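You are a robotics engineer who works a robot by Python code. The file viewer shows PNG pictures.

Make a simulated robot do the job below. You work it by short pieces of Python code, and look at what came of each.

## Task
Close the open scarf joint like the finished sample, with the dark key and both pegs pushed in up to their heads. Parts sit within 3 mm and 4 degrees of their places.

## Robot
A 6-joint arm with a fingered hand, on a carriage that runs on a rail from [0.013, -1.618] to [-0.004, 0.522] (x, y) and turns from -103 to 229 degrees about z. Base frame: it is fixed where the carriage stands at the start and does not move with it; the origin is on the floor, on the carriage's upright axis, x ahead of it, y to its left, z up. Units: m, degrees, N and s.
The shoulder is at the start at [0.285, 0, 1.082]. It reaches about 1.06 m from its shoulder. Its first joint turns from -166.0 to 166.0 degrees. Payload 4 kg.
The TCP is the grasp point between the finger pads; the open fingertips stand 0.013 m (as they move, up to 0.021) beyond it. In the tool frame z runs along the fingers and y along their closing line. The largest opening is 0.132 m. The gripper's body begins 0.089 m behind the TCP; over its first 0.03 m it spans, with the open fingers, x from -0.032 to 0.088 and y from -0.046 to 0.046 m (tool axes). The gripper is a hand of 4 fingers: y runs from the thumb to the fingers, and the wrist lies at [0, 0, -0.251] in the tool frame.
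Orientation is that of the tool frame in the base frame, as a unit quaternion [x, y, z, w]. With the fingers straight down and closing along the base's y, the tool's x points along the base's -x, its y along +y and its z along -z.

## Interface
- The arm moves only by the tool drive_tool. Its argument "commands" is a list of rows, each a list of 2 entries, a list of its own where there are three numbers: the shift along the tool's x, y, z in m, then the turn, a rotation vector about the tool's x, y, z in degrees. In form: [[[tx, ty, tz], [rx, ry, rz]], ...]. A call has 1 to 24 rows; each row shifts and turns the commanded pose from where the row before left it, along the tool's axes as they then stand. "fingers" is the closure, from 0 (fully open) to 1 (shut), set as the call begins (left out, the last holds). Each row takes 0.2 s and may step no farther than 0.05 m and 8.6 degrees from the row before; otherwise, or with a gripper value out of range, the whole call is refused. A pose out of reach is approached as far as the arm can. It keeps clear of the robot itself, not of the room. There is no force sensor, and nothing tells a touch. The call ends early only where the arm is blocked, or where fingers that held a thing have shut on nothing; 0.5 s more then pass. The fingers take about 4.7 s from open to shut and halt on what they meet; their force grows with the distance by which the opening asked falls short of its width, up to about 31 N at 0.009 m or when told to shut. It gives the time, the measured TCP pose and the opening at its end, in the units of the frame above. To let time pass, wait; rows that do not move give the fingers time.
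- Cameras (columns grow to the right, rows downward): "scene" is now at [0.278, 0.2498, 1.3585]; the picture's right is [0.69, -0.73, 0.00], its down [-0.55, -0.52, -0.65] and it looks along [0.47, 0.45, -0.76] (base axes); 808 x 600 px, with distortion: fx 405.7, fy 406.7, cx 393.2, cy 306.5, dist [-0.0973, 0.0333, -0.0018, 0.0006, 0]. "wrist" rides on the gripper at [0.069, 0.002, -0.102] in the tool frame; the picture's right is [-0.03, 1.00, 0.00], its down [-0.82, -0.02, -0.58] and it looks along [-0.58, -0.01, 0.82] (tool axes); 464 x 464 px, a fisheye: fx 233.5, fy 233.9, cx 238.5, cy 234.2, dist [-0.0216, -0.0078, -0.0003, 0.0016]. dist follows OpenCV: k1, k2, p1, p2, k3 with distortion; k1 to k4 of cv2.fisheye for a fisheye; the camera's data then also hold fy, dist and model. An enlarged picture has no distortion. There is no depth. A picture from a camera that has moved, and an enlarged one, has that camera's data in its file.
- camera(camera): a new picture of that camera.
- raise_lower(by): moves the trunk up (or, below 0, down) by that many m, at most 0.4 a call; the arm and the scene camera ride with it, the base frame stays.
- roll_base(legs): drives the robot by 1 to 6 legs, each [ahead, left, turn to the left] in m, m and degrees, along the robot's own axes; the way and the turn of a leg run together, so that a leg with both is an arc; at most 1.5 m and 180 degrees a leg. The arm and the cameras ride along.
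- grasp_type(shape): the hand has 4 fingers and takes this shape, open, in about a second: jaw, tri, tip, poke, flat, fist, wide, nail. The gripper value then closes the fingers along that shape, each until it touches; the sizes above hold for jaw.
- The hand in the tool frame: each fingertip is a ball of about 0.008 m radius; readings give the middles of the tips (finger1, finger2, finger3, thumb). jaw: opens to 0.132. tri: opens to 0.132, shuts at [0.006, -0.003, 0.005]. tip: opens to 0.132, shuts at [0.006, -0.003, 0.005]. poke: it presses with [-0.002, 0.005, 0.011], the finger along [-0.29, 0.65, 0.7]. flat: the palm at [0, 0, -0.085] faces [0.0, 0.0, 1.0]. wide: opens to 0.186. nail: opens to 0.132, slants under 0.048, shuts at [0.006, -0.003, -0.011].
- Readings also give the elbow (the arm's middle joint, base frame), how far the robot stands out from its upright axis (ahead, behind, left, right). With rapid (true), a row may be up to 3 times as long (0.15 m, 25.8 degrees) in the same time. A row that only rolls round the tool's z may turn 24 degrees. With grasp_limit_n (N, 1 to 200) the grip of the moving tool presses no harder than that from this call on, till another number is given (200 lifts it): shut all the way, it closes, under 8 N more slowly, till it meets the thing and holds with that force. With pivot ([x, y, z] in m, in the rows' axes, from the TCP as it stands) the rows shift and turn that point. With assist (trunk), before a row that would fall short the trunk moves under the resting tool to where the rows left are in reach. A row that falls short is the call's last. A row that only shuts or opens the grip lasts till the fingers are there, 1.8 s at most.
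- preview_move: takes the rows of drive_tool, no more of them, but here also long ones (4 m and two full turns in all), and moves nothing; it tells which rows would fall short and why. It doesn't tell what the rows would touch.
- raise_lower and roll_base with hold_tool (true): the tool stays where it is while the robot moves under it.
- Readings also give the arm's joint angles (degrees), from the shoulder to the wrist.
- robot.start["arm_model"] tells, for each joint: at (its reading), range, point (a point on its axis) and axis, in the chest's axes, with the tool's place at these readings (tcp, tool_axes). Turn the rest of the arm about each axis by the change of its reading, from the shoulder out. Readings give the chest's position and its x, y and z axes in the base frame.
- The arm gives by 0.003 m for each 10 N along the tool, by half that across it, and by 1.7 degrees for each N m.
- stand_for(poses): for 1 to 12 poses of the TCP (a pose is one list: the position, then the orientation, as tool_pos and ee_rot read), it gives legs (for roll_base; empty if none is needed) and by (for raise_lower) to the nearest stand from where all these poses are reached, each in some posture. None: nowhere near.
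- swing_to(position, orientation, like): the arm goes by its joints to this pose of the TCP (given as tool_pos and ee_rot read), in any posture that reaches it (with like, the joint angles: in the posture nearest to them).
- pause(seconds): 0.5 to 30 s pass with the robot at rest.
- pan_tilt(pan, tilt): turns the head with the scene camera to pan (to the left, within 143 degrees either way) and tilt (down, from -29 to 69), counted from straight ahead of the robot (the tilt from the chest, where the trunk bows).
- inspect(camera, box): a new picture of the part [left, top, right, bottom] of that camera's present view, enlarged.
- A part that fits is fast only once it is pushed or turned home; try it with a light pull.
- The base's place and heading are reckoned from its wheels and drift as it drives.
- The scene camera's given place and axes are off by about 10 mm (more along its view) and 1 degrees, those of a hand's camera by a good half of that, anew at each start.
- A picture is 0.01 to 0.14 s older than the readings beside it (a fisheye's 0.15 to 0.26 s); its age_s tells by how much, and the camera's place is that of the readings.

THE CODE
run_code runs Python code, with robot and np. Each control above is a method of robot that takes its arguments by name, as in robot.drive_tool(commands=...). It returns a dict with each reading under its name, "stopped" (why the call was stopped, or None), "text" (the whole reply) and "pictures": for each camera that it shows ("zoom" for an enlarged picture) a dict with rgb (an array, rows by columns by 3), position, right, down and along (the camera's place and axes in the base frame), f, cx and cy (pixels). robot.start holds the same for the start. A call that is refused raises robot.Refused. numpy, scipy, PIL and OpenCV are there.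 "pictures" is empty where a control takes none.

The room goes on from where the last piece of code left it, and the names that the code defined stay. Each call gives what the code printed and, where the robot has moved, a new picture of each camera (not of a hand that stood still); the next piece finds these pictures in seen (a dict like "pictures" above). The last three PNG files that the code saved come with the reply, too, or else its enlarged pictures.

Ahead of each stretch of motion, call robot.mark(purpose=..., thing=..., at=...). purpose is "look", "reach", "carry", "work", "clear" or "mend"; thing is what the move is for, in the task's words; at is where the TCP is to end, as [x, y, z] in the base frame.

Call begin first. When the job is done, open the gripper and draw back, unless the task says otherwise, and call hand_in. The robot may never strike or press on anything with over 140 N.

Request:
begin()

```text
The code runs in /workdir/runs/start0.
t: 0.0
tool_pos: [-0.0088, 0.374, 1.1231]
ee_rot: [0.0, 1.0, -0.001, 0.0]
gripper_width: 0.1317
shape: jaw
fingertips: [[0.0181, 0.0746, 0.0046], [-0.0181, 0.0736, 0.0055], [-0.0181, -0.0742, 0.0045], [0.0174, -0.0745, 0.0048]]
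joint angles: [-128.0, 10.3, 0.0, 103.8, 0.0, 65.8, 38.0]
elbow: [0.2136, 0.0893, 1.4916]
trunk travel left (down, up): [-0.398, 0.23]
robot x, y, heading: [0.003, -0.0005, 0.1]
stands out: [0.391, 0.3, 0.753, 1.849]
chest position: [0.2855, 0.0002, 1.0822]
chest axes: [[1.0, 0.0, 0.0], [0.0, 1.0, 0.0], [0.0, 0.0, 1.0]]
head pan, tilt: [43.3, 49.5]
at 0 s; pictures: scene, wrist
```

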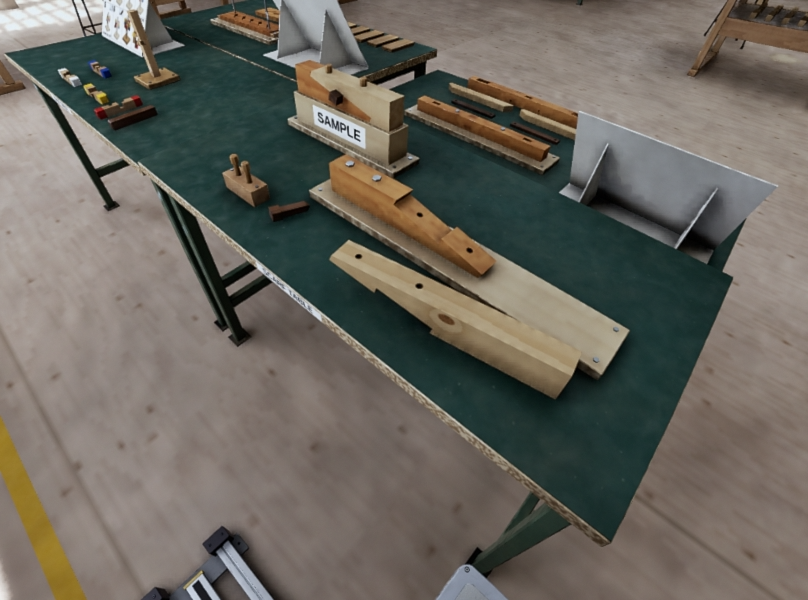

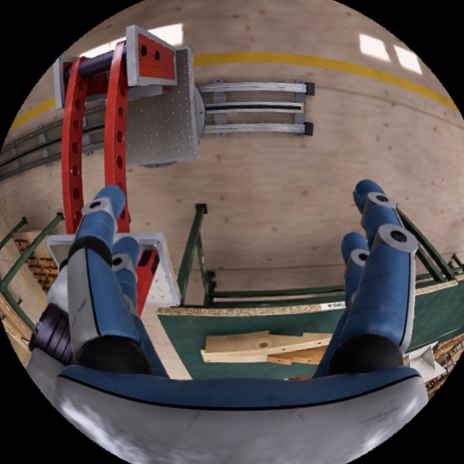

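```python
print({k:v for k,v in robot.start.items() if k not in('pictures',)})
for k,p in robot.start['pictures'].items(): print(k,{a:b for a,b in p.items() if a!='rgb'})
from PIL import Image
Z={}
def zoom(name,box,cam='scene'):
    r=robot.inspect(camera=cam,box=box)
    p=r['pictures']['zoom']; Z[name]=p
    Image.fromarray(p['rgb']).save(name+'.png')
    print(name,p['rgb'].shape,{a:b for a,b in p.items() if a!='rgb'})
    return p
zoom('s_sample',[280,50,430,185]);zoom('s_fixed',[300,140,510,290]);zoom('s_small',[210,140,320,230]);
```

```text
{'stopped': None, 'text': 't: 0.0\ntool_pos: [-0.0088, 0.374, 1.1231]\nee_rot: [0.0, 1.0, -0.001, 0.0]\ngripper_width: 0.1317\nshape: jaw\nfingertips: [[0.0181, 0.0746, 0.0046], [-0.0181, 0.0736, 0.0055], [-0.0181, -0.0742, 0.0045], [0.0174, -0.0745, 0.0048]]\njoint angles: [-128.0, 10.3, 0.0, 103.8, 0.0, 65.8, 38.0]\nelbow: [0.2136, 0.0893, 1.4916]\ntrunk travel left (down, up): [-0.398, 0.23]\nrobot x, y, heading: [0.003, -0.0005, 0.1]\nstands out: [0.391, 0.3, 0.753, 1.849]\nchest position: [0.2855, 0.0002, 1.0822]\nchest axes: [[1.0, 0.0, 0.0], [0.0, 1.0, 0.0], [0.0, 0.0, 1.0]]\nhead pan, tilt: [43.3, 49.5]', 't': 0.0, 'tool_pos': [-0.0088, 0.374, 1.1231], 'ee_rot': [0.0, 1.0, -0.001, 0.0], 'gripper_width': 0.1317, 'shape': 'jaw', 'fingertips': [[0.0181, 0.0746, 0.0046], [-0.0181, 0.0736, 0.0055], [-0.0181, -0.0742, 0.0045], [0.0174, -0.0745, 0.0048]], 'joint angles': [-128.0, 10.3, 0.0, 103.8, 0.0, 65.8, 38.0], 'elbow': [0.2136, 0.0893, 1.4916], 'trunk travel left (down, up)': [-0.398, 0.23], 'robot x, y, heading': [0.003, -0.0005, 0.1], 'stands out': [0.391, 0.3, 0.753, 1.849], 'chest position': [0.2855, 0.0002, 1.0822], 'chest axes': [[1.0, 0.0, 0.0], [0.0, 1.0, 0.0], [0.0, 0.0, 1.0]], 'head pan, tilt': [43.3, 49.5], 'arm_model':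 {'at': [-128.02, 10.32, 0.0, 103.84, 0.0, 65.84, 38.03], 'range': [[-164.0, 164.0], [-84.0, 118.0], [0.0, 0.0], [2.0, 147.0], [-164.0, 164.0], [-115.0, 115.0], [-172.0, 172.0]], 'point': [[0.0, 0.0, -0.1625], [0.0, 0.0, 0.0], [-0.014, 0.018, 0.1251], [-0.0711, 0.0909, 0.41], [-0.1488, 0.1903, 0.3973], [-0.2925, 0.3741, 0.2926], [-0.2925, 0.3741, 0.2226]], 'axis': [[0.0, 0.0, -1.0], [-0.7878, -0.616, 0.0], [0.0, 0.0, 0.0], [-0.7878, -0.616, 0.0], [-0.562, 0.7188, -0.4093], [-0.7878, -0.616, -0.0001], [0.0, 0.0001, -1.0]], 'slides': [False, False, False, False, False, False, False], 'tcp': [-0.2925, 0.3741, 0.0413], 'tool_axes': [[-1.0, 0.0002, 0.0], [0.0002, 1.0, 0.0001], [0.0, 0.0001, -1.0]]}}
scene {'position': array([0.278 , 0.2498, 1.3585]), 'right': array([ 0.6861, -0.7275,  0.    ]), 'down': array([-0.5535, -0.522 , -0.6489]), 'along': array([ 0.4721,  0.4452, -0.7608]), 'f': 405.7, 'cx': 393.2, 'cy': 306.5, 'fy': 406.7, 'dist': array([-0.0973,  0.0333, -0.0018,  0.0006,  0.    ]), 'model': 'radial', 'age_s': 0.044}
wrist {'position': array([-0.0765,  0.376 ,  1.2253]), 'right': array([0.0258, 0.9997, 0.0011]), 'down': array([ 0.816 , -0.0217,  0.5775]), 'along': array([ 0.5773, -0.0141, -0.8164]), 'f': 233.5, 'cx': 238.5, 'cy': 234.2, 'fy': 233.9, 'dist': array([-0.0216, -0.0078, -0.0003,  0.0016]), 'model': 'fisheye', 'age_s': 0.218}
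s_sample (603, 808, 3) {'position': array([0.278 , 0.2498, 1.3585]), 'right': array([ 0.6861, -0.7275,  0.    ]), 'down': array([-0.5535, -0.522 , -0.6489]), 'along': array([ 0.4721,  0.4452, -0.7608]), 'f': 1700.2, 'cx': 571.5, 'cy': 1114.4, 'age_s': 0.044}
s_fixed (603, 808, 3) {'position': array([0.278 , 0.2498, 1.3585]), 'right': array([ 0.6861, -0.7275,  0.    ]), 'down': array([-0.5535, -0.522 , -0.6489]), 'along': array([ 0.4721,  0.4452, -0.7608]), 'f': 1529.3, 'cx': 358.3, 'cy': 651.8, 'age_s': 0.044}
s_small (603, 808, 3) {'position': array([0.278 , 0.2498, 1.3585]), 'right': array([ 0.6861, -0.7275,  0.    ]), 'down': array([-0.5535, -0.522 , -0.6489]), 'along': array([ 0.4721,  0.4452, -0.7608]), 'f': 2584.5, 'cx': 1242.0, 'cy': 1091.3, 'age_s': 0.044}
at 0 s; pictures: s_sample.png, s_fixed.png, s_small.png
```

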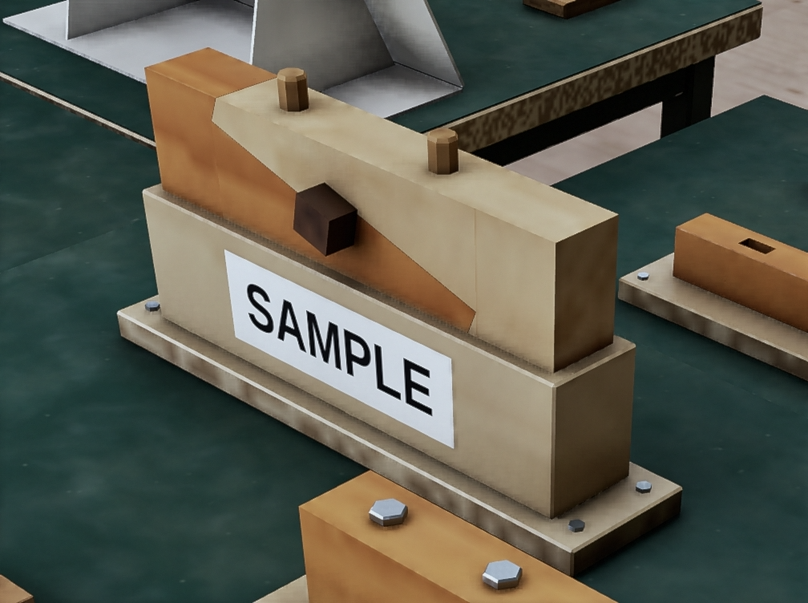

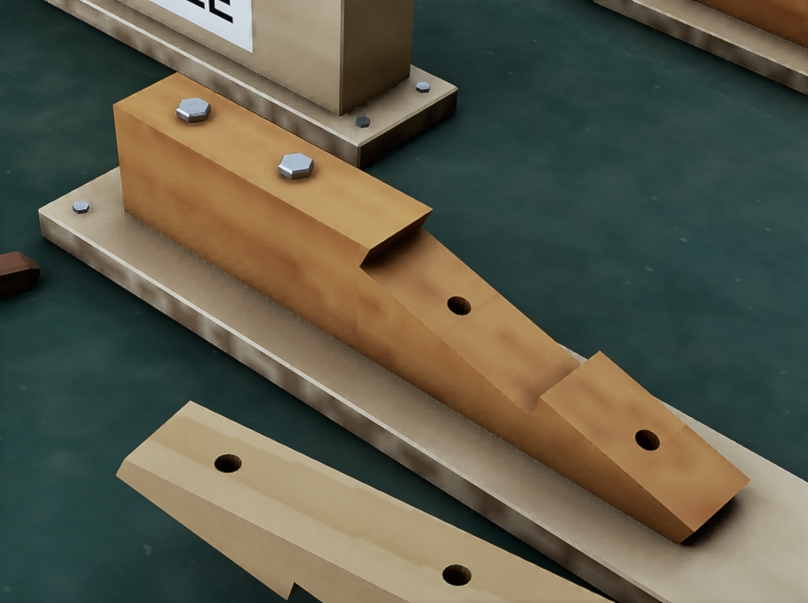

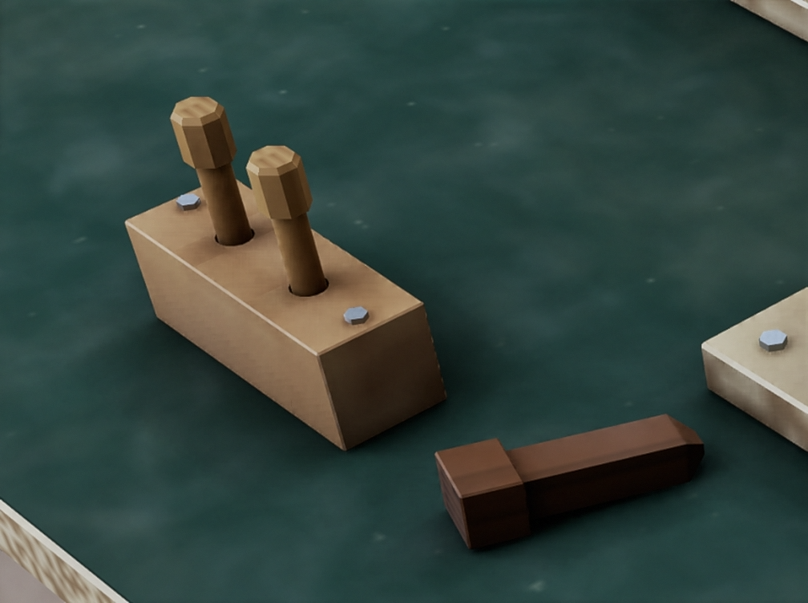

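```python
zoom('s_loose',[320,225,600,410]);zoom('s_samplekey',[300,65,400,140]);zoom('s_step',[400,190,505,285]);
```

```text
s_loose (603, 808, 3) {'position': array([0.278 , 0.2498, 1.3585]), 'right': array([ 0.6861, -0.7275,  0.    ]), 'down': array([-0.5535, -0.522 , -0.6489]), 'along': array([ 0.4721,  0.4452, -0.7608]), 'f': 1141.9, 'cx': 208.1, 'cy': 268.4, 'age_s': 0.044}
s_samplekey (603, 808, 3) {'position': array([0.278 , 0.2498, 1.3585]), 'right': array([ 0.6861, -0.7275,  0.    ]), 'down': array([-0.5535, -0.522 , -0.6489]), 'along': array([ 0.4721,  0.4452, -0.7608]), 'f': 3030.3, 'cx': 738.7, 'cy': 1860.6, 'age_s': 0.044}
s_step (603, 808, 3) {'position': array([0.278 , 0.2498, 1.3585]), 'right': array([ 0.6861, -0.7275,  0.    ]), 'down': array([-0.5535, -0.522 , -0.6489]), 'along': array([ 0.4721,  0.4452, -0.7608]), 'f': 2541.6, 'cx': 27.5, 'cy': 737.1, 'age_s': 0.044}
at 0 s; pictures: s_loose.png, s_samplekey.png, s_step.png
```

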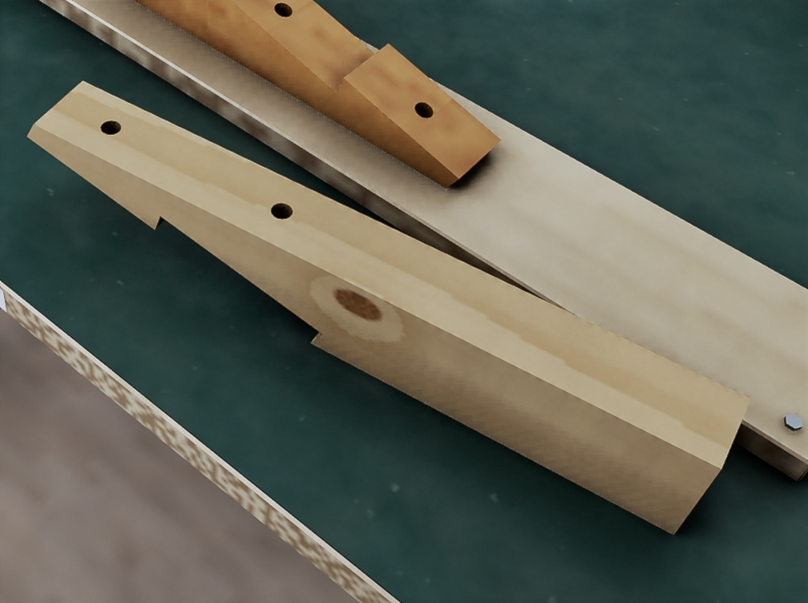

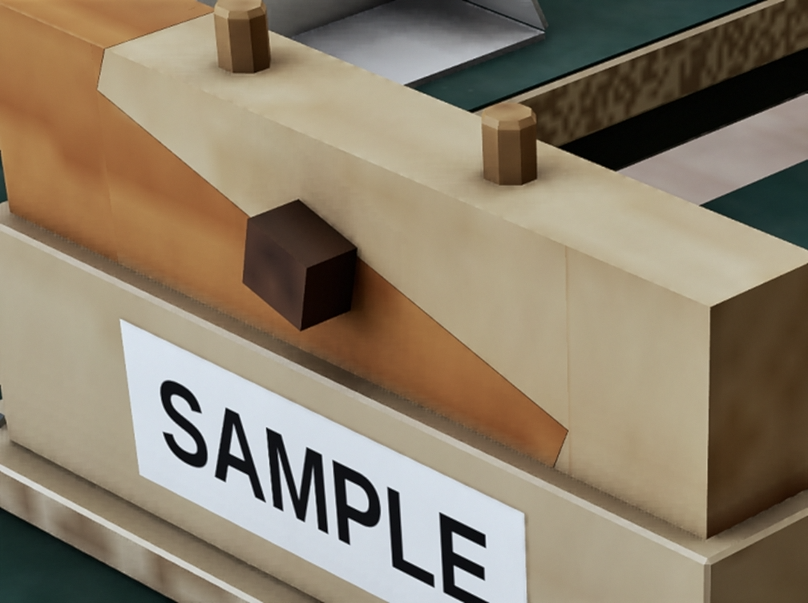

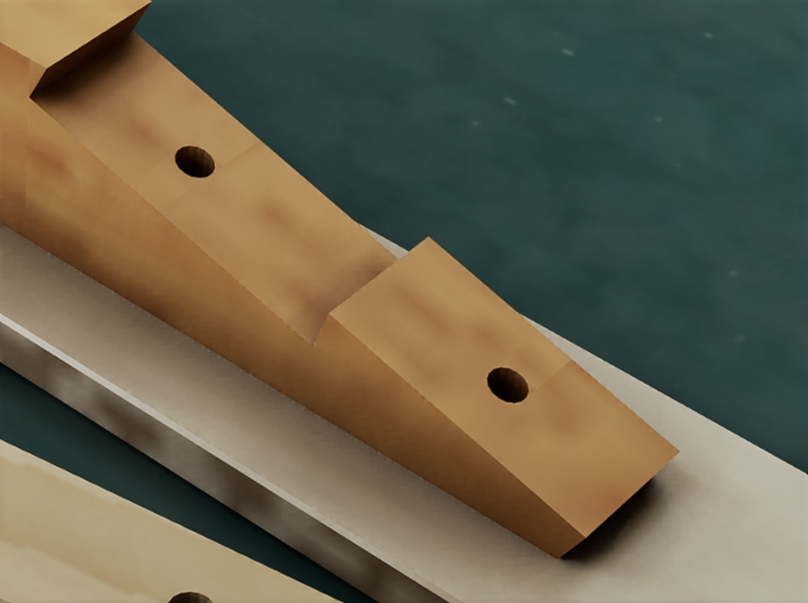

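```python
zoom('w0',[185,290,345,385],'wrist')
import cv2
from scipy.spatial.transform import Rotation as Rot
def ray(p,u,v):
    if 'dist' in p and p.get('dist') is not None:
        K=np.array([[p['f'],0,p['cx']],[0,p.get('fy',p['f']),p['cy']],[0,0,1.]])
        pt=np.array([[[u,v]]],float)
        if p['model']=='fisheye': x,y=cv2.fisheye.undistortPoints(pt,K,np.array(p['dist'],float))[0,0]
        else: x,y=cv2.undistortPointsIter(pt,K,np.array(p['dist'],float),None,None,(3,100,1e-9))[0,0]
    else: x,y=(u-p['cx'])/p['f'],(v-p['cy'])/p['f']
    d=x*np.array(p['right'])+y*np.array(p['down'])+np.array(p['along'])
    return np.array(p['position']),d/np.linalg.norm(d)
def onz(p,u,v,z):
    o,d=ray(p,u,v); return o+d*(z-o[2])/d[2]
def tri(*obs):
    A=np.zeros((3,3));b=np.zeros(3);rs=[ray(*o) for o in obs]
    for o,d in rs:
        M=np.eye(3)-np.outer(d,d);A+=M;b+=M@o
    X=np.linalg.solve(A,b)
    return X,[np.linalg.norm(np.cross(X-o,d)) for o,d in rs]
np.set_printoptions(precision=4,suppress=True,linewidth=150)
S0=robot.start['pictures']['scene'];W0=robot.start['pictures']['wrist']
print(tri((S0,610,541),(W0,158,315)))
print(onz(S0,238,338,0),onz(W0,202,209,0))
```

```text
w0 (464, 464, 3) {'position': array([-0.0765,  0.376 ,  1.2253]), 'right': array([0.0258, 0.9997, 0.0011]), 'down': array([ 0.816 , -0.0217,  0.5775]), 'along': array([ 0.5773, -0.0141, -0.8164]), 'f': 529.2, 'cx': 146.9, 'cy': -56.9, 'age_s': 0.218}
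(array([0.518 , 0.112 , 0.8207]), [np.float64(0.006519857643658661), np.float64(0.006519857643658538)])
[ 0.5487  1.3986 -0.    ] [0.5979 0.1391 0.    ]
at 0 s; pictures: w0.png
```

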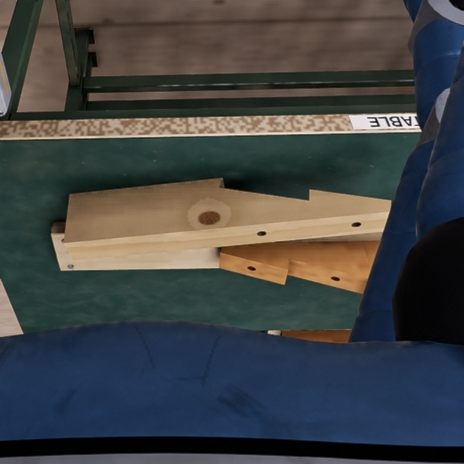

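```python
w=Z['w0'];l=Z['s_loose'];f=Z['s_fixed']
for n,a,b in [('Lhole1',(l,111,127),(w,356,224.5)),('Lhole2',(l,282,211),(w,262,233.5)),('Lbotend',(l,675,534),(w,69,194)),('Ltopend',(l,721,469),(w,65,242)),('Lbot',(l,311,343),(w,223,178)),('Lstep',(l,157,229),(w,309.5,190)),('Fhole2',(l,424,110),(w,251.5,268.5)),('Fhole1',(l,283,9),(w,335.5,279)),('bolt',(l,793,422),(w,63,240))]:
    print(n,*tri(a,b))
```

```text
Lhole1 [0.6025 0.6283 0.8936] [np.float64(0.009350860040326939), np.float64(0.00935086004032656)]
Lhole2 [0.6222 0.5123 0.892 ] [np.float64(0.00820879181997175), np.float64(0.008208791819971525)]
Lbotend [0.6396 0.2569 0.8241] [np.float64(0.008956210574660365), np.float64(0.008956210574660516)]
Ltopend [0.6426 0.2573 0.8871] [np.float64(0.0073734773963700885), np.float64(0.007373477396370128)]
Lbot [0.6038 0.4697 0.8264] [np.float64(0.008472852214468694), np.float64(0.008472852214468744)]
Lstep [0.5876 0.5772 0.8552] [np.float64(0.008759469881075194), np.float64(0.008759469881075014)]
Fhole2 [0.7619 0.5144 0.8742] [np.float64(0.008646502167482665), np.float64(0.008646502167482825)]
Fhole1 [0.7613 0.6316 0.8907] [np.float64(0.009040606029143921), np.float64(0.009040606029143711)]
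bolt [0.7254 0.242  0.8461] [np.float64(0.00997901769905365), np.float64(0.00997901769905385)]
at 0 s; pictures: none, as the robot has not moved
```

```python
s=Z['s_small']
print('key',onz(s,470,548,.822),onz(s,530,535,.822),onz(s,703,460,.83))
print('holder',onz(s,345,450,.822),onz(s,446,398,.822),onz(s,157,316,.822))
for z in (.86,.87,.88): print(z,onz(s,318,355,z),onz(s,308,286,z),onz(s,234,236,z))
st=robot.start
def Rdown(yaw):  # tool straight down, tool x at heading yaw
    a=np.radians(yaw);x=np.array([np.cos(a),np.sin(a),0]);z=np.array([0,0,-1.]);return np.c_[x,np.cross(z,x),z]
def rel(p0,R0,p1,R1): return [list(map(float,R0.T@(np.array(p1)-p0))),list(map(float,Rot.from_matrix(R0.T@R1).as_rotvec(degrees=True)))]
p=np.array(st['tool_pos']);R=Rot.from_quat(st['ee_rot']).as_matrix()
dy=0.42
way=[((0.285,0.45+dy,1.12),142),((0.6,0.3+dy,1.08),120),((0.645,0.40,1.0),100),((0.645,0.40,0.855),100),((0.76,0.42,0.875),90),((0.62,0.83,0.835),165),((0.70,0.57,0.875),180),((0.59,0.96,0.92),90),((0.59,0.96,1.0),90),((0.76,0.63,1.0),90)]
rows=[]
for q,y in way:
    q=np.array(q)-[0,dy,0];rows.append(rel(p,R,q,Rdown(y)));p,R=q,Rdown(y)
print(robot.preview_move(commands=rows)['text'])
zoom('s0_key',[260,190,320,230]);zoom('s0_pegs',[218,148,278,210]);zoom('s0_plate',[520,290,650,410]);
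```

```text
key [0.6075 0.9133 0.822 ] [0.6254 0.9045 0.822 ] [0.6853 0.8855 0.83  ]
holder [0.6101 0.9897 0.822 ] [0.6522 0.9898 0.822 ] [0.6098 1.1095 0.822 ]
0.86 [0.6108 0.989  0.86  ] [0.6319 1.0269 0.86  ] [0.6319 1.073  0.86  ]
0.87 [0.6041 0.9742 0.87  ] [0.6248 1.0113 0.87  ] [0.6248 1.0564 0.87  ]
0.88 [0.5974 0.9593 0.88  ] [0.6177 0.9957 0.88  ] [0.6177 1.0399 0.88  ]
would fall short: row 1, 2, 3, 4, 5, 6, 7, 8, 9, 10 (row 1: the arm would meet the robot's body; short by 0.204 m and 26.0 degrees; another posture of the arm reaches the last pose; with assist the robot looks for a place from which the rows are in reach)
fingertips at the last pose, as now bent (base frame): [[0.835, 0.228, 0.995], [0.835, 0.192, 0.995], [0.687, 0.192, 0.995], [0.687, 0.228, 0.995]]
s0_key (603, 808, 3) {'position': array([0.278 , 0.2498, 1.3585]), 'right': array([ 0.6861, -0.7275,  0.    ]), 'down': array([-0.5535, -0.522 , -0.6489]), 'along': array([ 0.4721,  0.4452, -0.7608]), 'f': 5295.7, 'cx': 1769.9, 'cy': 1572.9, 'age_s': 0.044}
s0_pegs (603, 808, 3) {'position': array([0.278 , 0.2498, 1.3585]), 'right': array([ 0.6861, -0.7275,  0.    ]), 'down': array([-0.5535, -0.522 , -0.6489]), 'along': array([ 0.4721,  0.4452, -0.7608]), 'f': 3741.6, 'cx': 1775.1, 'cy': 1500.7, 'age_s': 0.044}
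s0_plate (603, 808, 3) {'position': array([0.278 , 0.2498, 1.3585]), 'right': array([ 0.6861, -0.7275,  0.    ]), 'down': array([-0.5535, -0.522 , -0.6489]), 'along': array([ 0.4721,  0.4452, -0.7608]), 'f': 1960.0, 'cx': -551.7, 'cy': 80.9, 'age_s': 0.044}
at 0 s; pictures: scene, wrist, s0_key.png, s0_pegs.png, s0_plate.png
```

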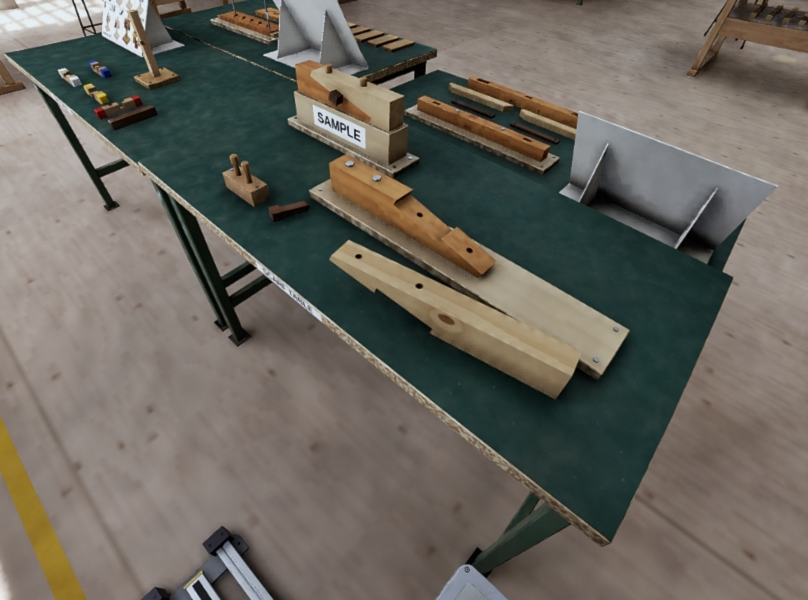

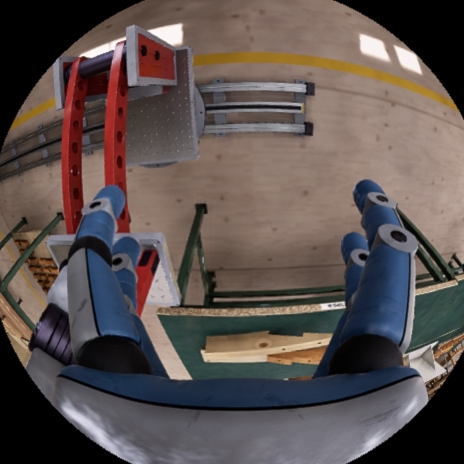

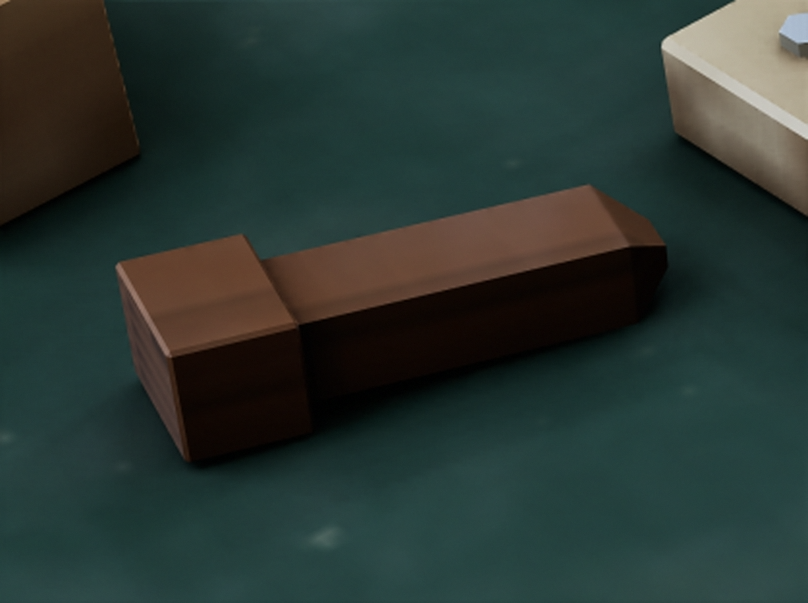

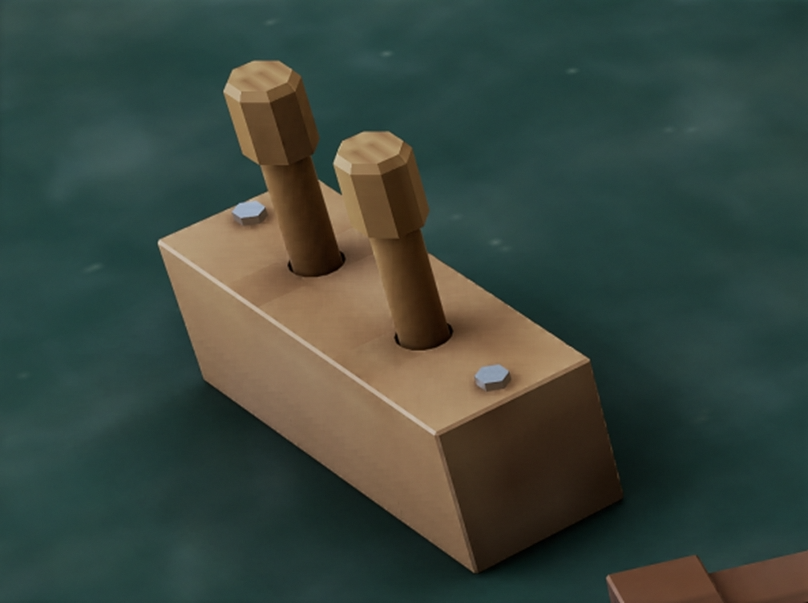

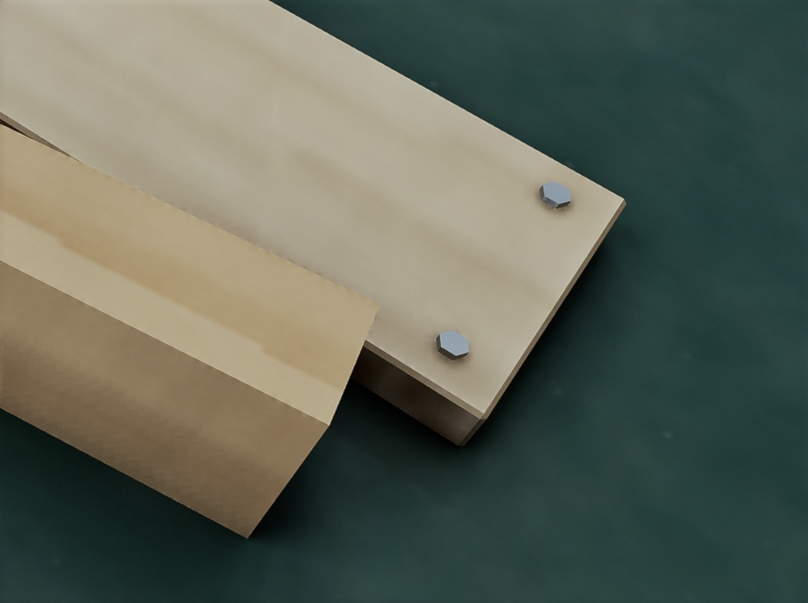

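```python
sh=np.array(st['chest position'])
def prev(way,p=None,R=None):
    p=np.array(st['tool_pos']) if p is None else p;R=Rot.from_quat(st['ee_rot']).as_matrix() if R is None else R
    rows=[]
    for q,y in way:
        R1=Rdown(y) if np.isscalar(y) else y
        q=np.array(q,float);rows.append(rel(p,R,q,R1));p,R=q,R1
    return robot.preview_move(commands=rows)['text'].split('\n')[0]
def pol(a,r,z): return (sh[0]+r*np.cos(np.radians(a)),sh[1]+r*np.sin(np.radians(a)),z)
for r,z in [(0.47,1.2),(0.47,1.28),(0.45,1.35),(0.42,1.42),(0.7,0.95),(0.75,0.9)]:
    way=[(pol(a,r,z),100+80*a/128) for a in (122,110,100,90,80,70,60,45,20)]+[(pol(0,0.37,1.0),100)]
    print(r,z,prev(way))
q=lambda y:list(Rot.from_matrix(Rdown(y)).as_quat())
print(robot.stand_for(poses=[[0.645,0.40,0.855]+q(100),[0.76,0.42,0.875]+q(90),[0.63,0.91,0.835]+q(155),[0.70,0.57,0.875]+q(180),[0.63,1.07,0.92]+q(90),[0.63,1.07,1.0]+q(90),[0.76,0.63,1.0]+q(90)]))
```

```text
0.47 1.2 every row is in reach
0.47 1.28 every row is in reach
0.45 1.35 every row is in reach
0.42 1.42 every row is in reach
0.7 0.95 would fall short: row 1, 2, 3, 4, 5, 6, 7, 8, 9, 10 (row 1: the arm would meet the robot's body; short by 0.223 m and 3.0 degrees; another posture of the arm reaches the last pose; with assist the robot looks for a place from which the rows are in reach)
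0.75 0.9 would fall short: row 1, 2, 3, 4, 5, 6, 7, 8, 9, 10 (row 1: the arm would meet the robot's body; short by 0.292 m and 3.0 degrees; another posture of the arm reaches the last pose; with assist the robot looks for a place from which the rows are in reach)
{'stopped': None, 'text': 'legs: [[-0.0044, 0.5249, 0.0]]\nby: 0.0', 'legs': [[-0.0044, 0.5249, 0.0]], 'by': 0.0, 'pictures': {}}
at 0 s; pictures: scene, wrist
```

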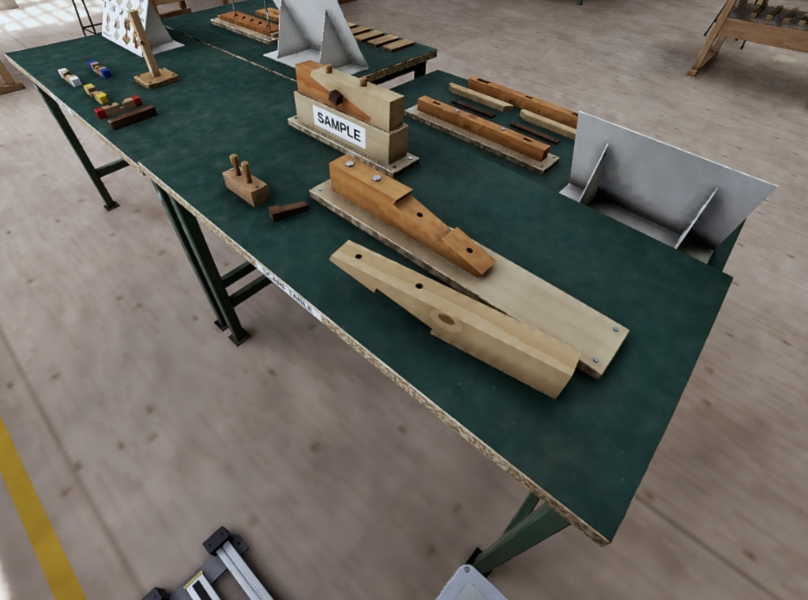

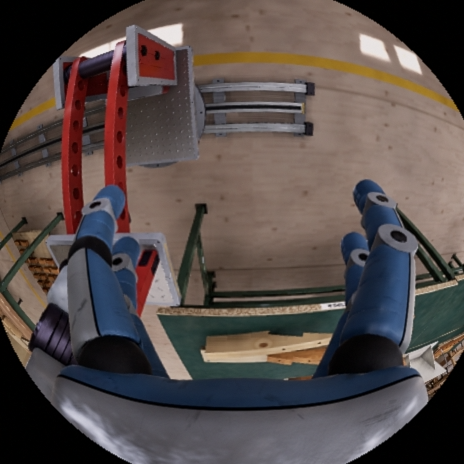

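```python
arc=[(pol(a,0.46,1.22),100+80*a/128) for a in (120,105,90,75,60,35)]
work=[((0.645,0.40,1.0),100),((0.645,0.40,0.855),100),((0.76,0.42,0.875),90),((0.76,0.42,1.0),90),((0.63,0.91,0.95),155),((0.63,0.91,0.835),155),((0.66,0.57,0.875),180),((0.66,0.57,1.0),180),((0.63,1.07,1.0),90),((0.63,1.07,0.91),90),((0.63,1.07,1.0),90),((0.76,0.63,1.0),90)]
for dy,h in [(0.51,0),(0.45,0),(0.51,10),(0.45,15),(0.4,20),(0.5,20)]:
    Rh=Rot.from_euler('z',-h,degrees=True).as_matrix()
    print(dy,h,prev(arc+[(Rh@(np.array(q)-[0,dy,0]),y-h) for q,y in work]))
```

```text
0.51 0 every row is in reach
0.45 0 every row is in reach
0.51 10 every row is in reach
0.45 15 every row is in reach
0.4 20 every row is in reach
Traceback (most recent call last):
  File "code7", line 5, in <module>
    print(dy,h,prev(arc+[(Rh@(np.array(q)-[0,dy,0]),y-h) for q,y in work]))
               ~~~~^^^^^^^^^^^^^^^^^^^^^^^^^^^^^^^^^^^^^^^^^^^^^^^^^^^^^^^
  File "code6", line 8, in prev
    return robot.preview_move(commands=rows)['text'].split('\n')[0]
           ~~~~~~~~~~~~~~~~~~^^^^^^^^^^^^^^^
Refused: row 18 goes too far
at 0 s; pictures: scene, wrist
```

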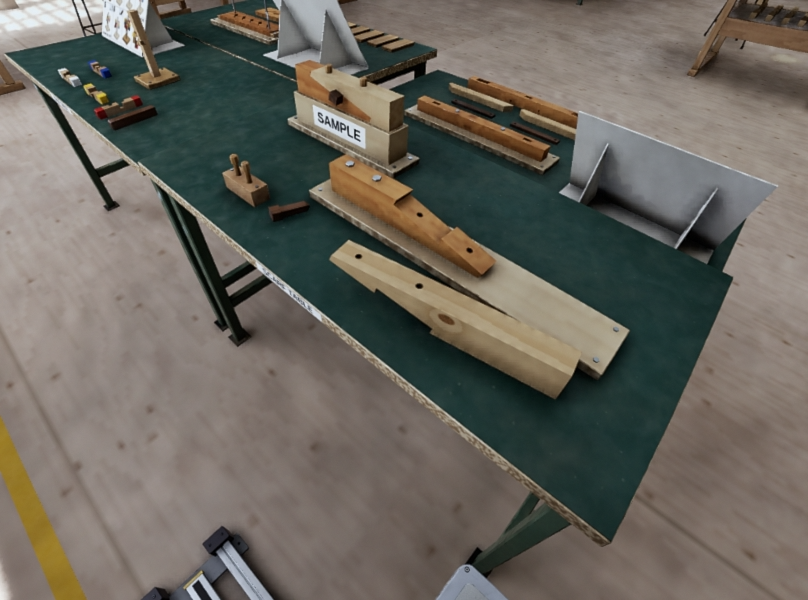

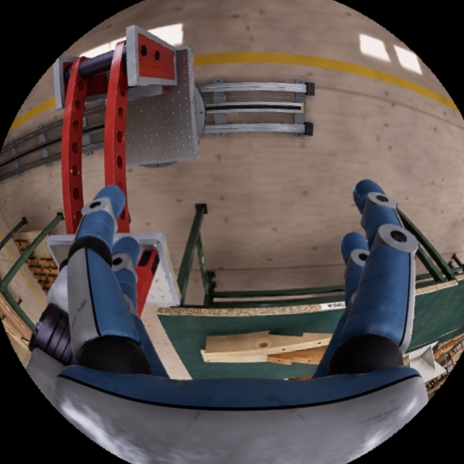

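```python
import pickle,os
os.makedirs('im',exist_ok=True)
def zoom(name,box,cam='scene',show=True):
    r=robot.inspect(camera=cam,box=[int(round(b)) for b in box])
    p=dict(r['pictures']['zoom']); p['cam']=cam; p['state']={k:v for k,v in ST.items() if k not in('pictures','text')}; Z[name]=p
    if show: Image.fromarray(p['rgb']).save(name+'.png')
    return p
ST=dict(robot.start)
for k in Z: Z[k]['cam']='wrist' if k[0]=='w' else 'scene'; Z[k]['state']={a:v for a,v in ST.items() if a not in('pictures','text')}
zoom('s0_a',[300,140,435,240],show=False);zoom('s0_b',[320,225,455,325],show=False)
robot.mark(purpose='reach',thing='loose half of the scarf joint',at=[-0.012,0.854,1.123])
r=robot.roll_base(legs=[[-0.004,0.48,0]]);print(r['text'])
r=robot.pan_tilt(pan=-5,tilt=50);print(r['text']);ST=r
```

```text
t: 3.0
tool_pos: [-0.0158, 0.8652, 1.1239]
ee_rot: [-0.004, 1.0, 0.001, 0.001]
gripper_width: 0.1317
shape: jaw
fingertips: [[0.0181, 0.0746, 0.0046], [-0.0181, 0.0736, 0.0055], [-0.0181, -0.0742, 0.0045], [0.0174, -0.0745, 0.0048]]
joint angles: [-128.0, 10.3, 0.0, 103.8, 0.0, 65.9, 38.0]
elbow: [0.2081, 0.584, 1.4901]
trunk travel left (down, up): [-0.398, 0.23]
robot x, y, heading: [-0.0048, 0.4914, 0.6]
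stands out: [0.391, 0.3, 0.457, 2.34]
chest position: [0.2802, 0.4942, 1.0814]
chest axes: [[1.0, 0.0085, 0.0], [-0.0085, 1.0, 0.0], [0.0, 0.0, 1.0]]
head pan, tilt: [43.3, 49.5]
t: 4.6
tool_pos: [-0.0158, 0.8657, 1.1239]
ee_rot: [-0.004, 1.0, 0.001, 0.001]
gripper_width: 0.1317
shape: jaw
fingertips: [[0.0181, 0.0746, 0.0046], [-0.0181, 0.0736, 0.0055], [-0.0181, -0.0742, 0.0045], [0.0174, -0.0745, 0.0048]]
joint angles: [-128.0, 10.3, 0.0, 103.8, 0.0, 65.8, 38.0]
elbow: [0.2081, 0.584, 1.4901]
trunk travel left (down, up): [-0.398, 0.23]
robot x, y, heading: [-0.0047, 0.4919, 0.6]
stands out: [0.391, 0.3, 0.457, 2.34]
chest position: [0.2802, 0.4947, 1.0815]
chest axes: [[1.0, 0.0085, 0.0], [-0.0085, 1.0, 0.0], [0.0, 0.0, 1.0]]
head pan, tilt: [-5.1, 50.1]
at 5 s; pictures: scene, wrist, 029_zoom.png, 030_zoom.png
```

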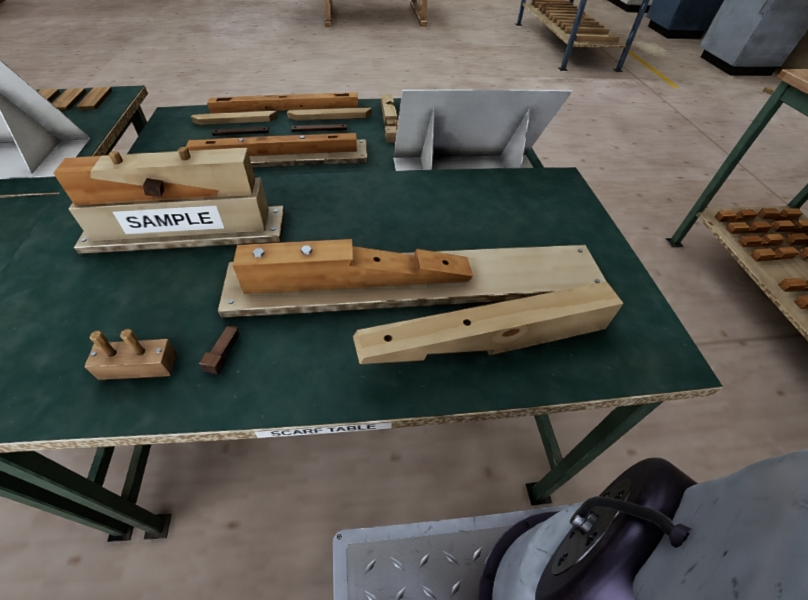

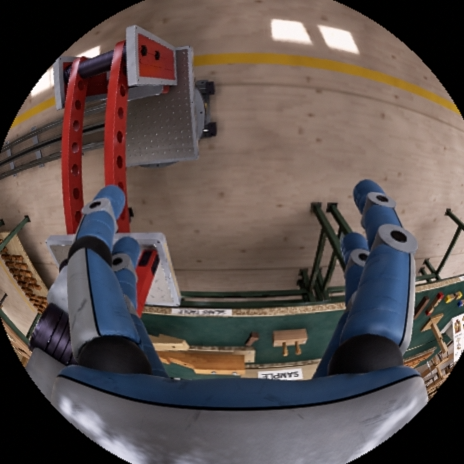

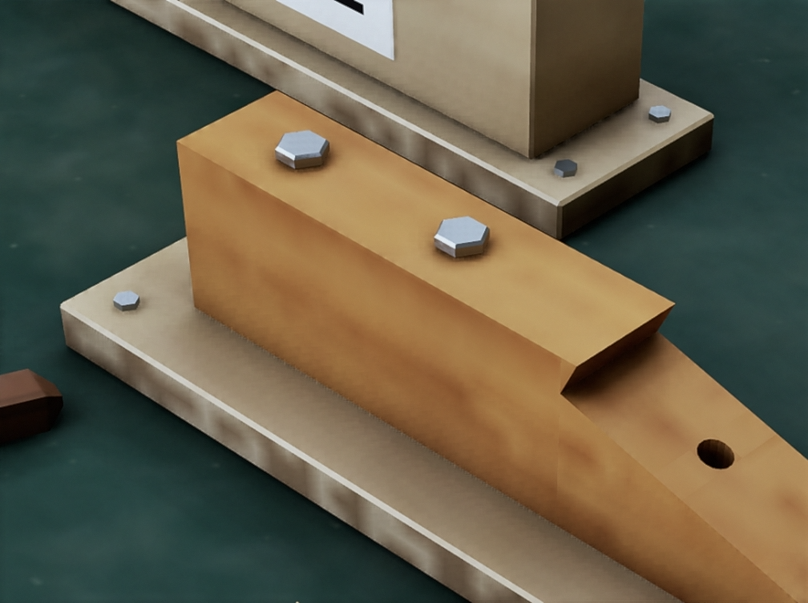

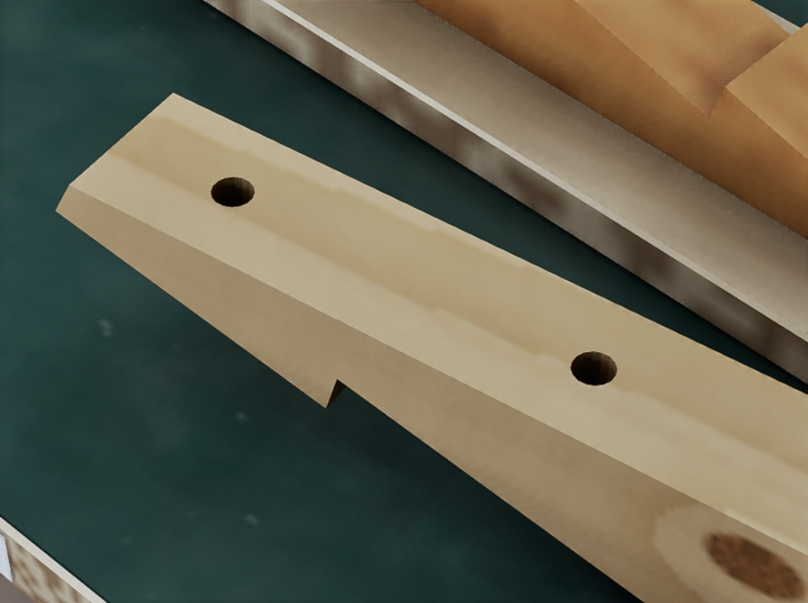

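```python
S1=seen['scene'];W1=seen['wrist']
zoom('s1_F',[343,215,483,320]);zoom('s1_L',[345,285,505,385]);zoom('s1_E',[490,235,635,345]);
```

```text
at 5 s; pictures: s1_F.png, s1_L.png, s1_E.png
```

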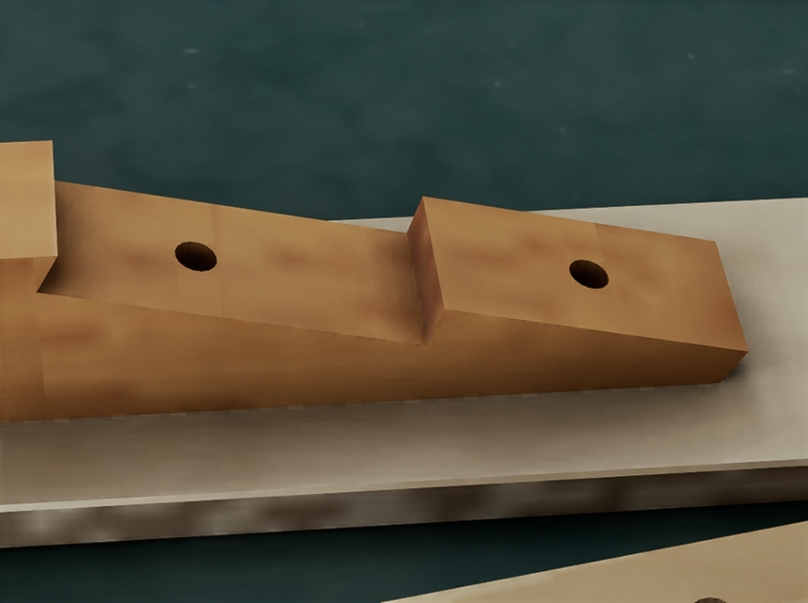

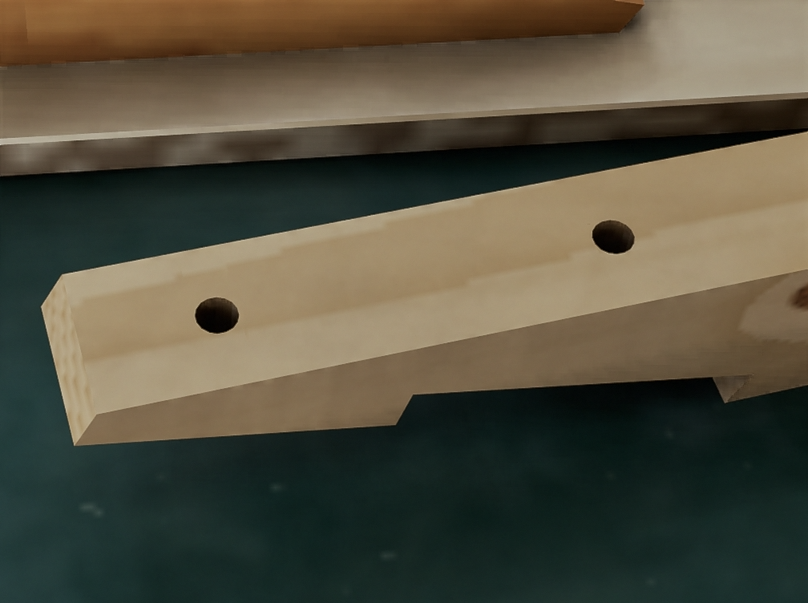

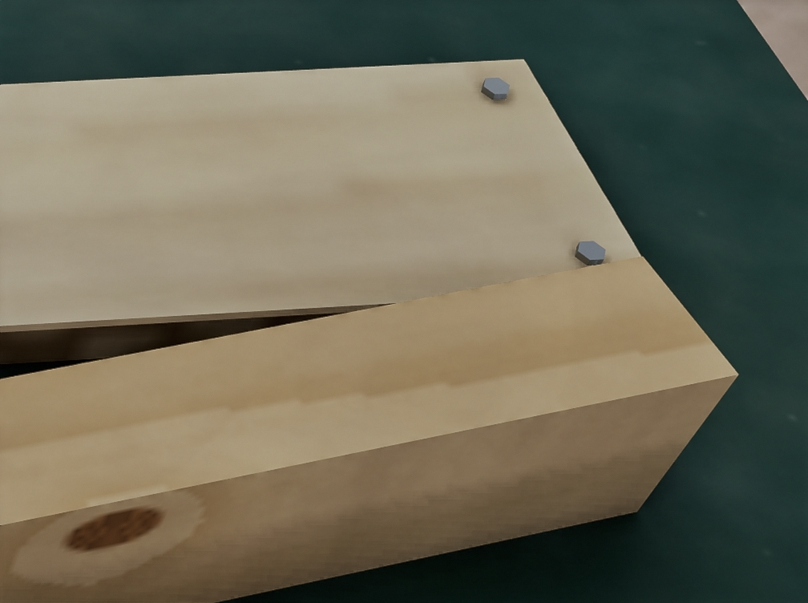

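```python
zoom('s1_B',[212,220,362,330]);zoom('s1_K',[180,318,260,382]);zoom('s1_P',[78,315,182,390]);
```

```text
at 5 s; pictures: s1_B.png, s1_K.png, s1_P.png
```

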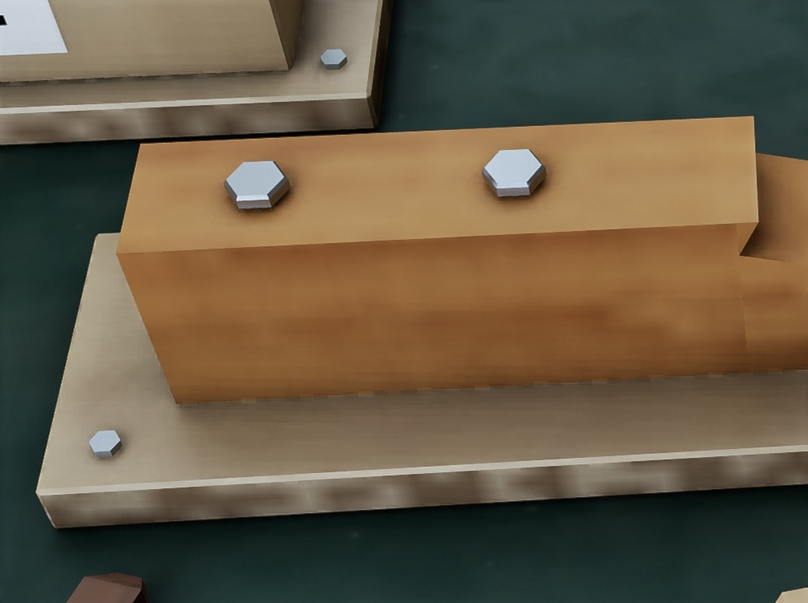

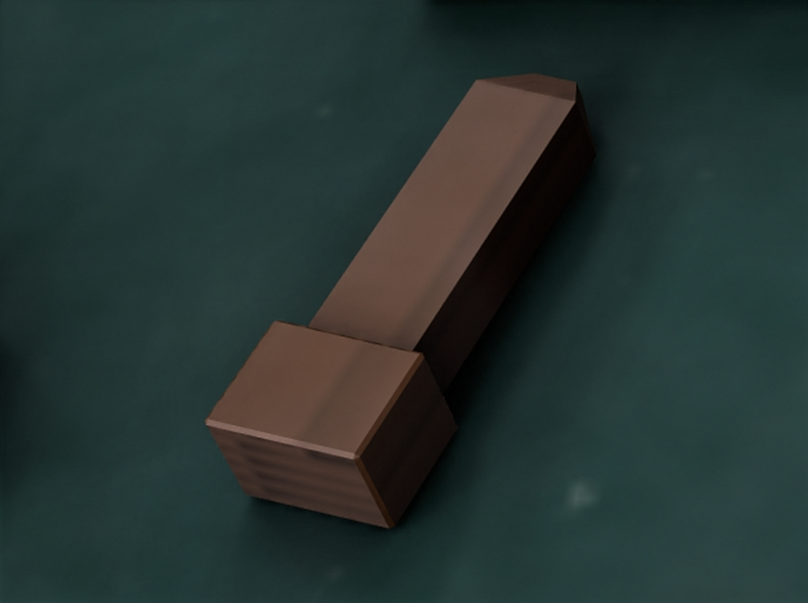

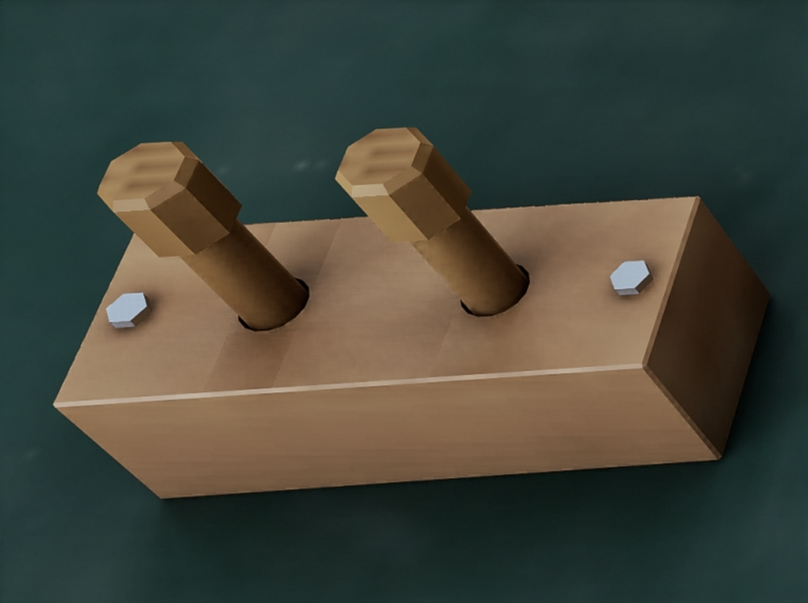

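```python
zoom('s1_S',[80,135,230,215]);zoom('w1',[150,290,320,390],'wrist');
```

```text
at 5 s; pictures: s1_S.png, w1.png
```

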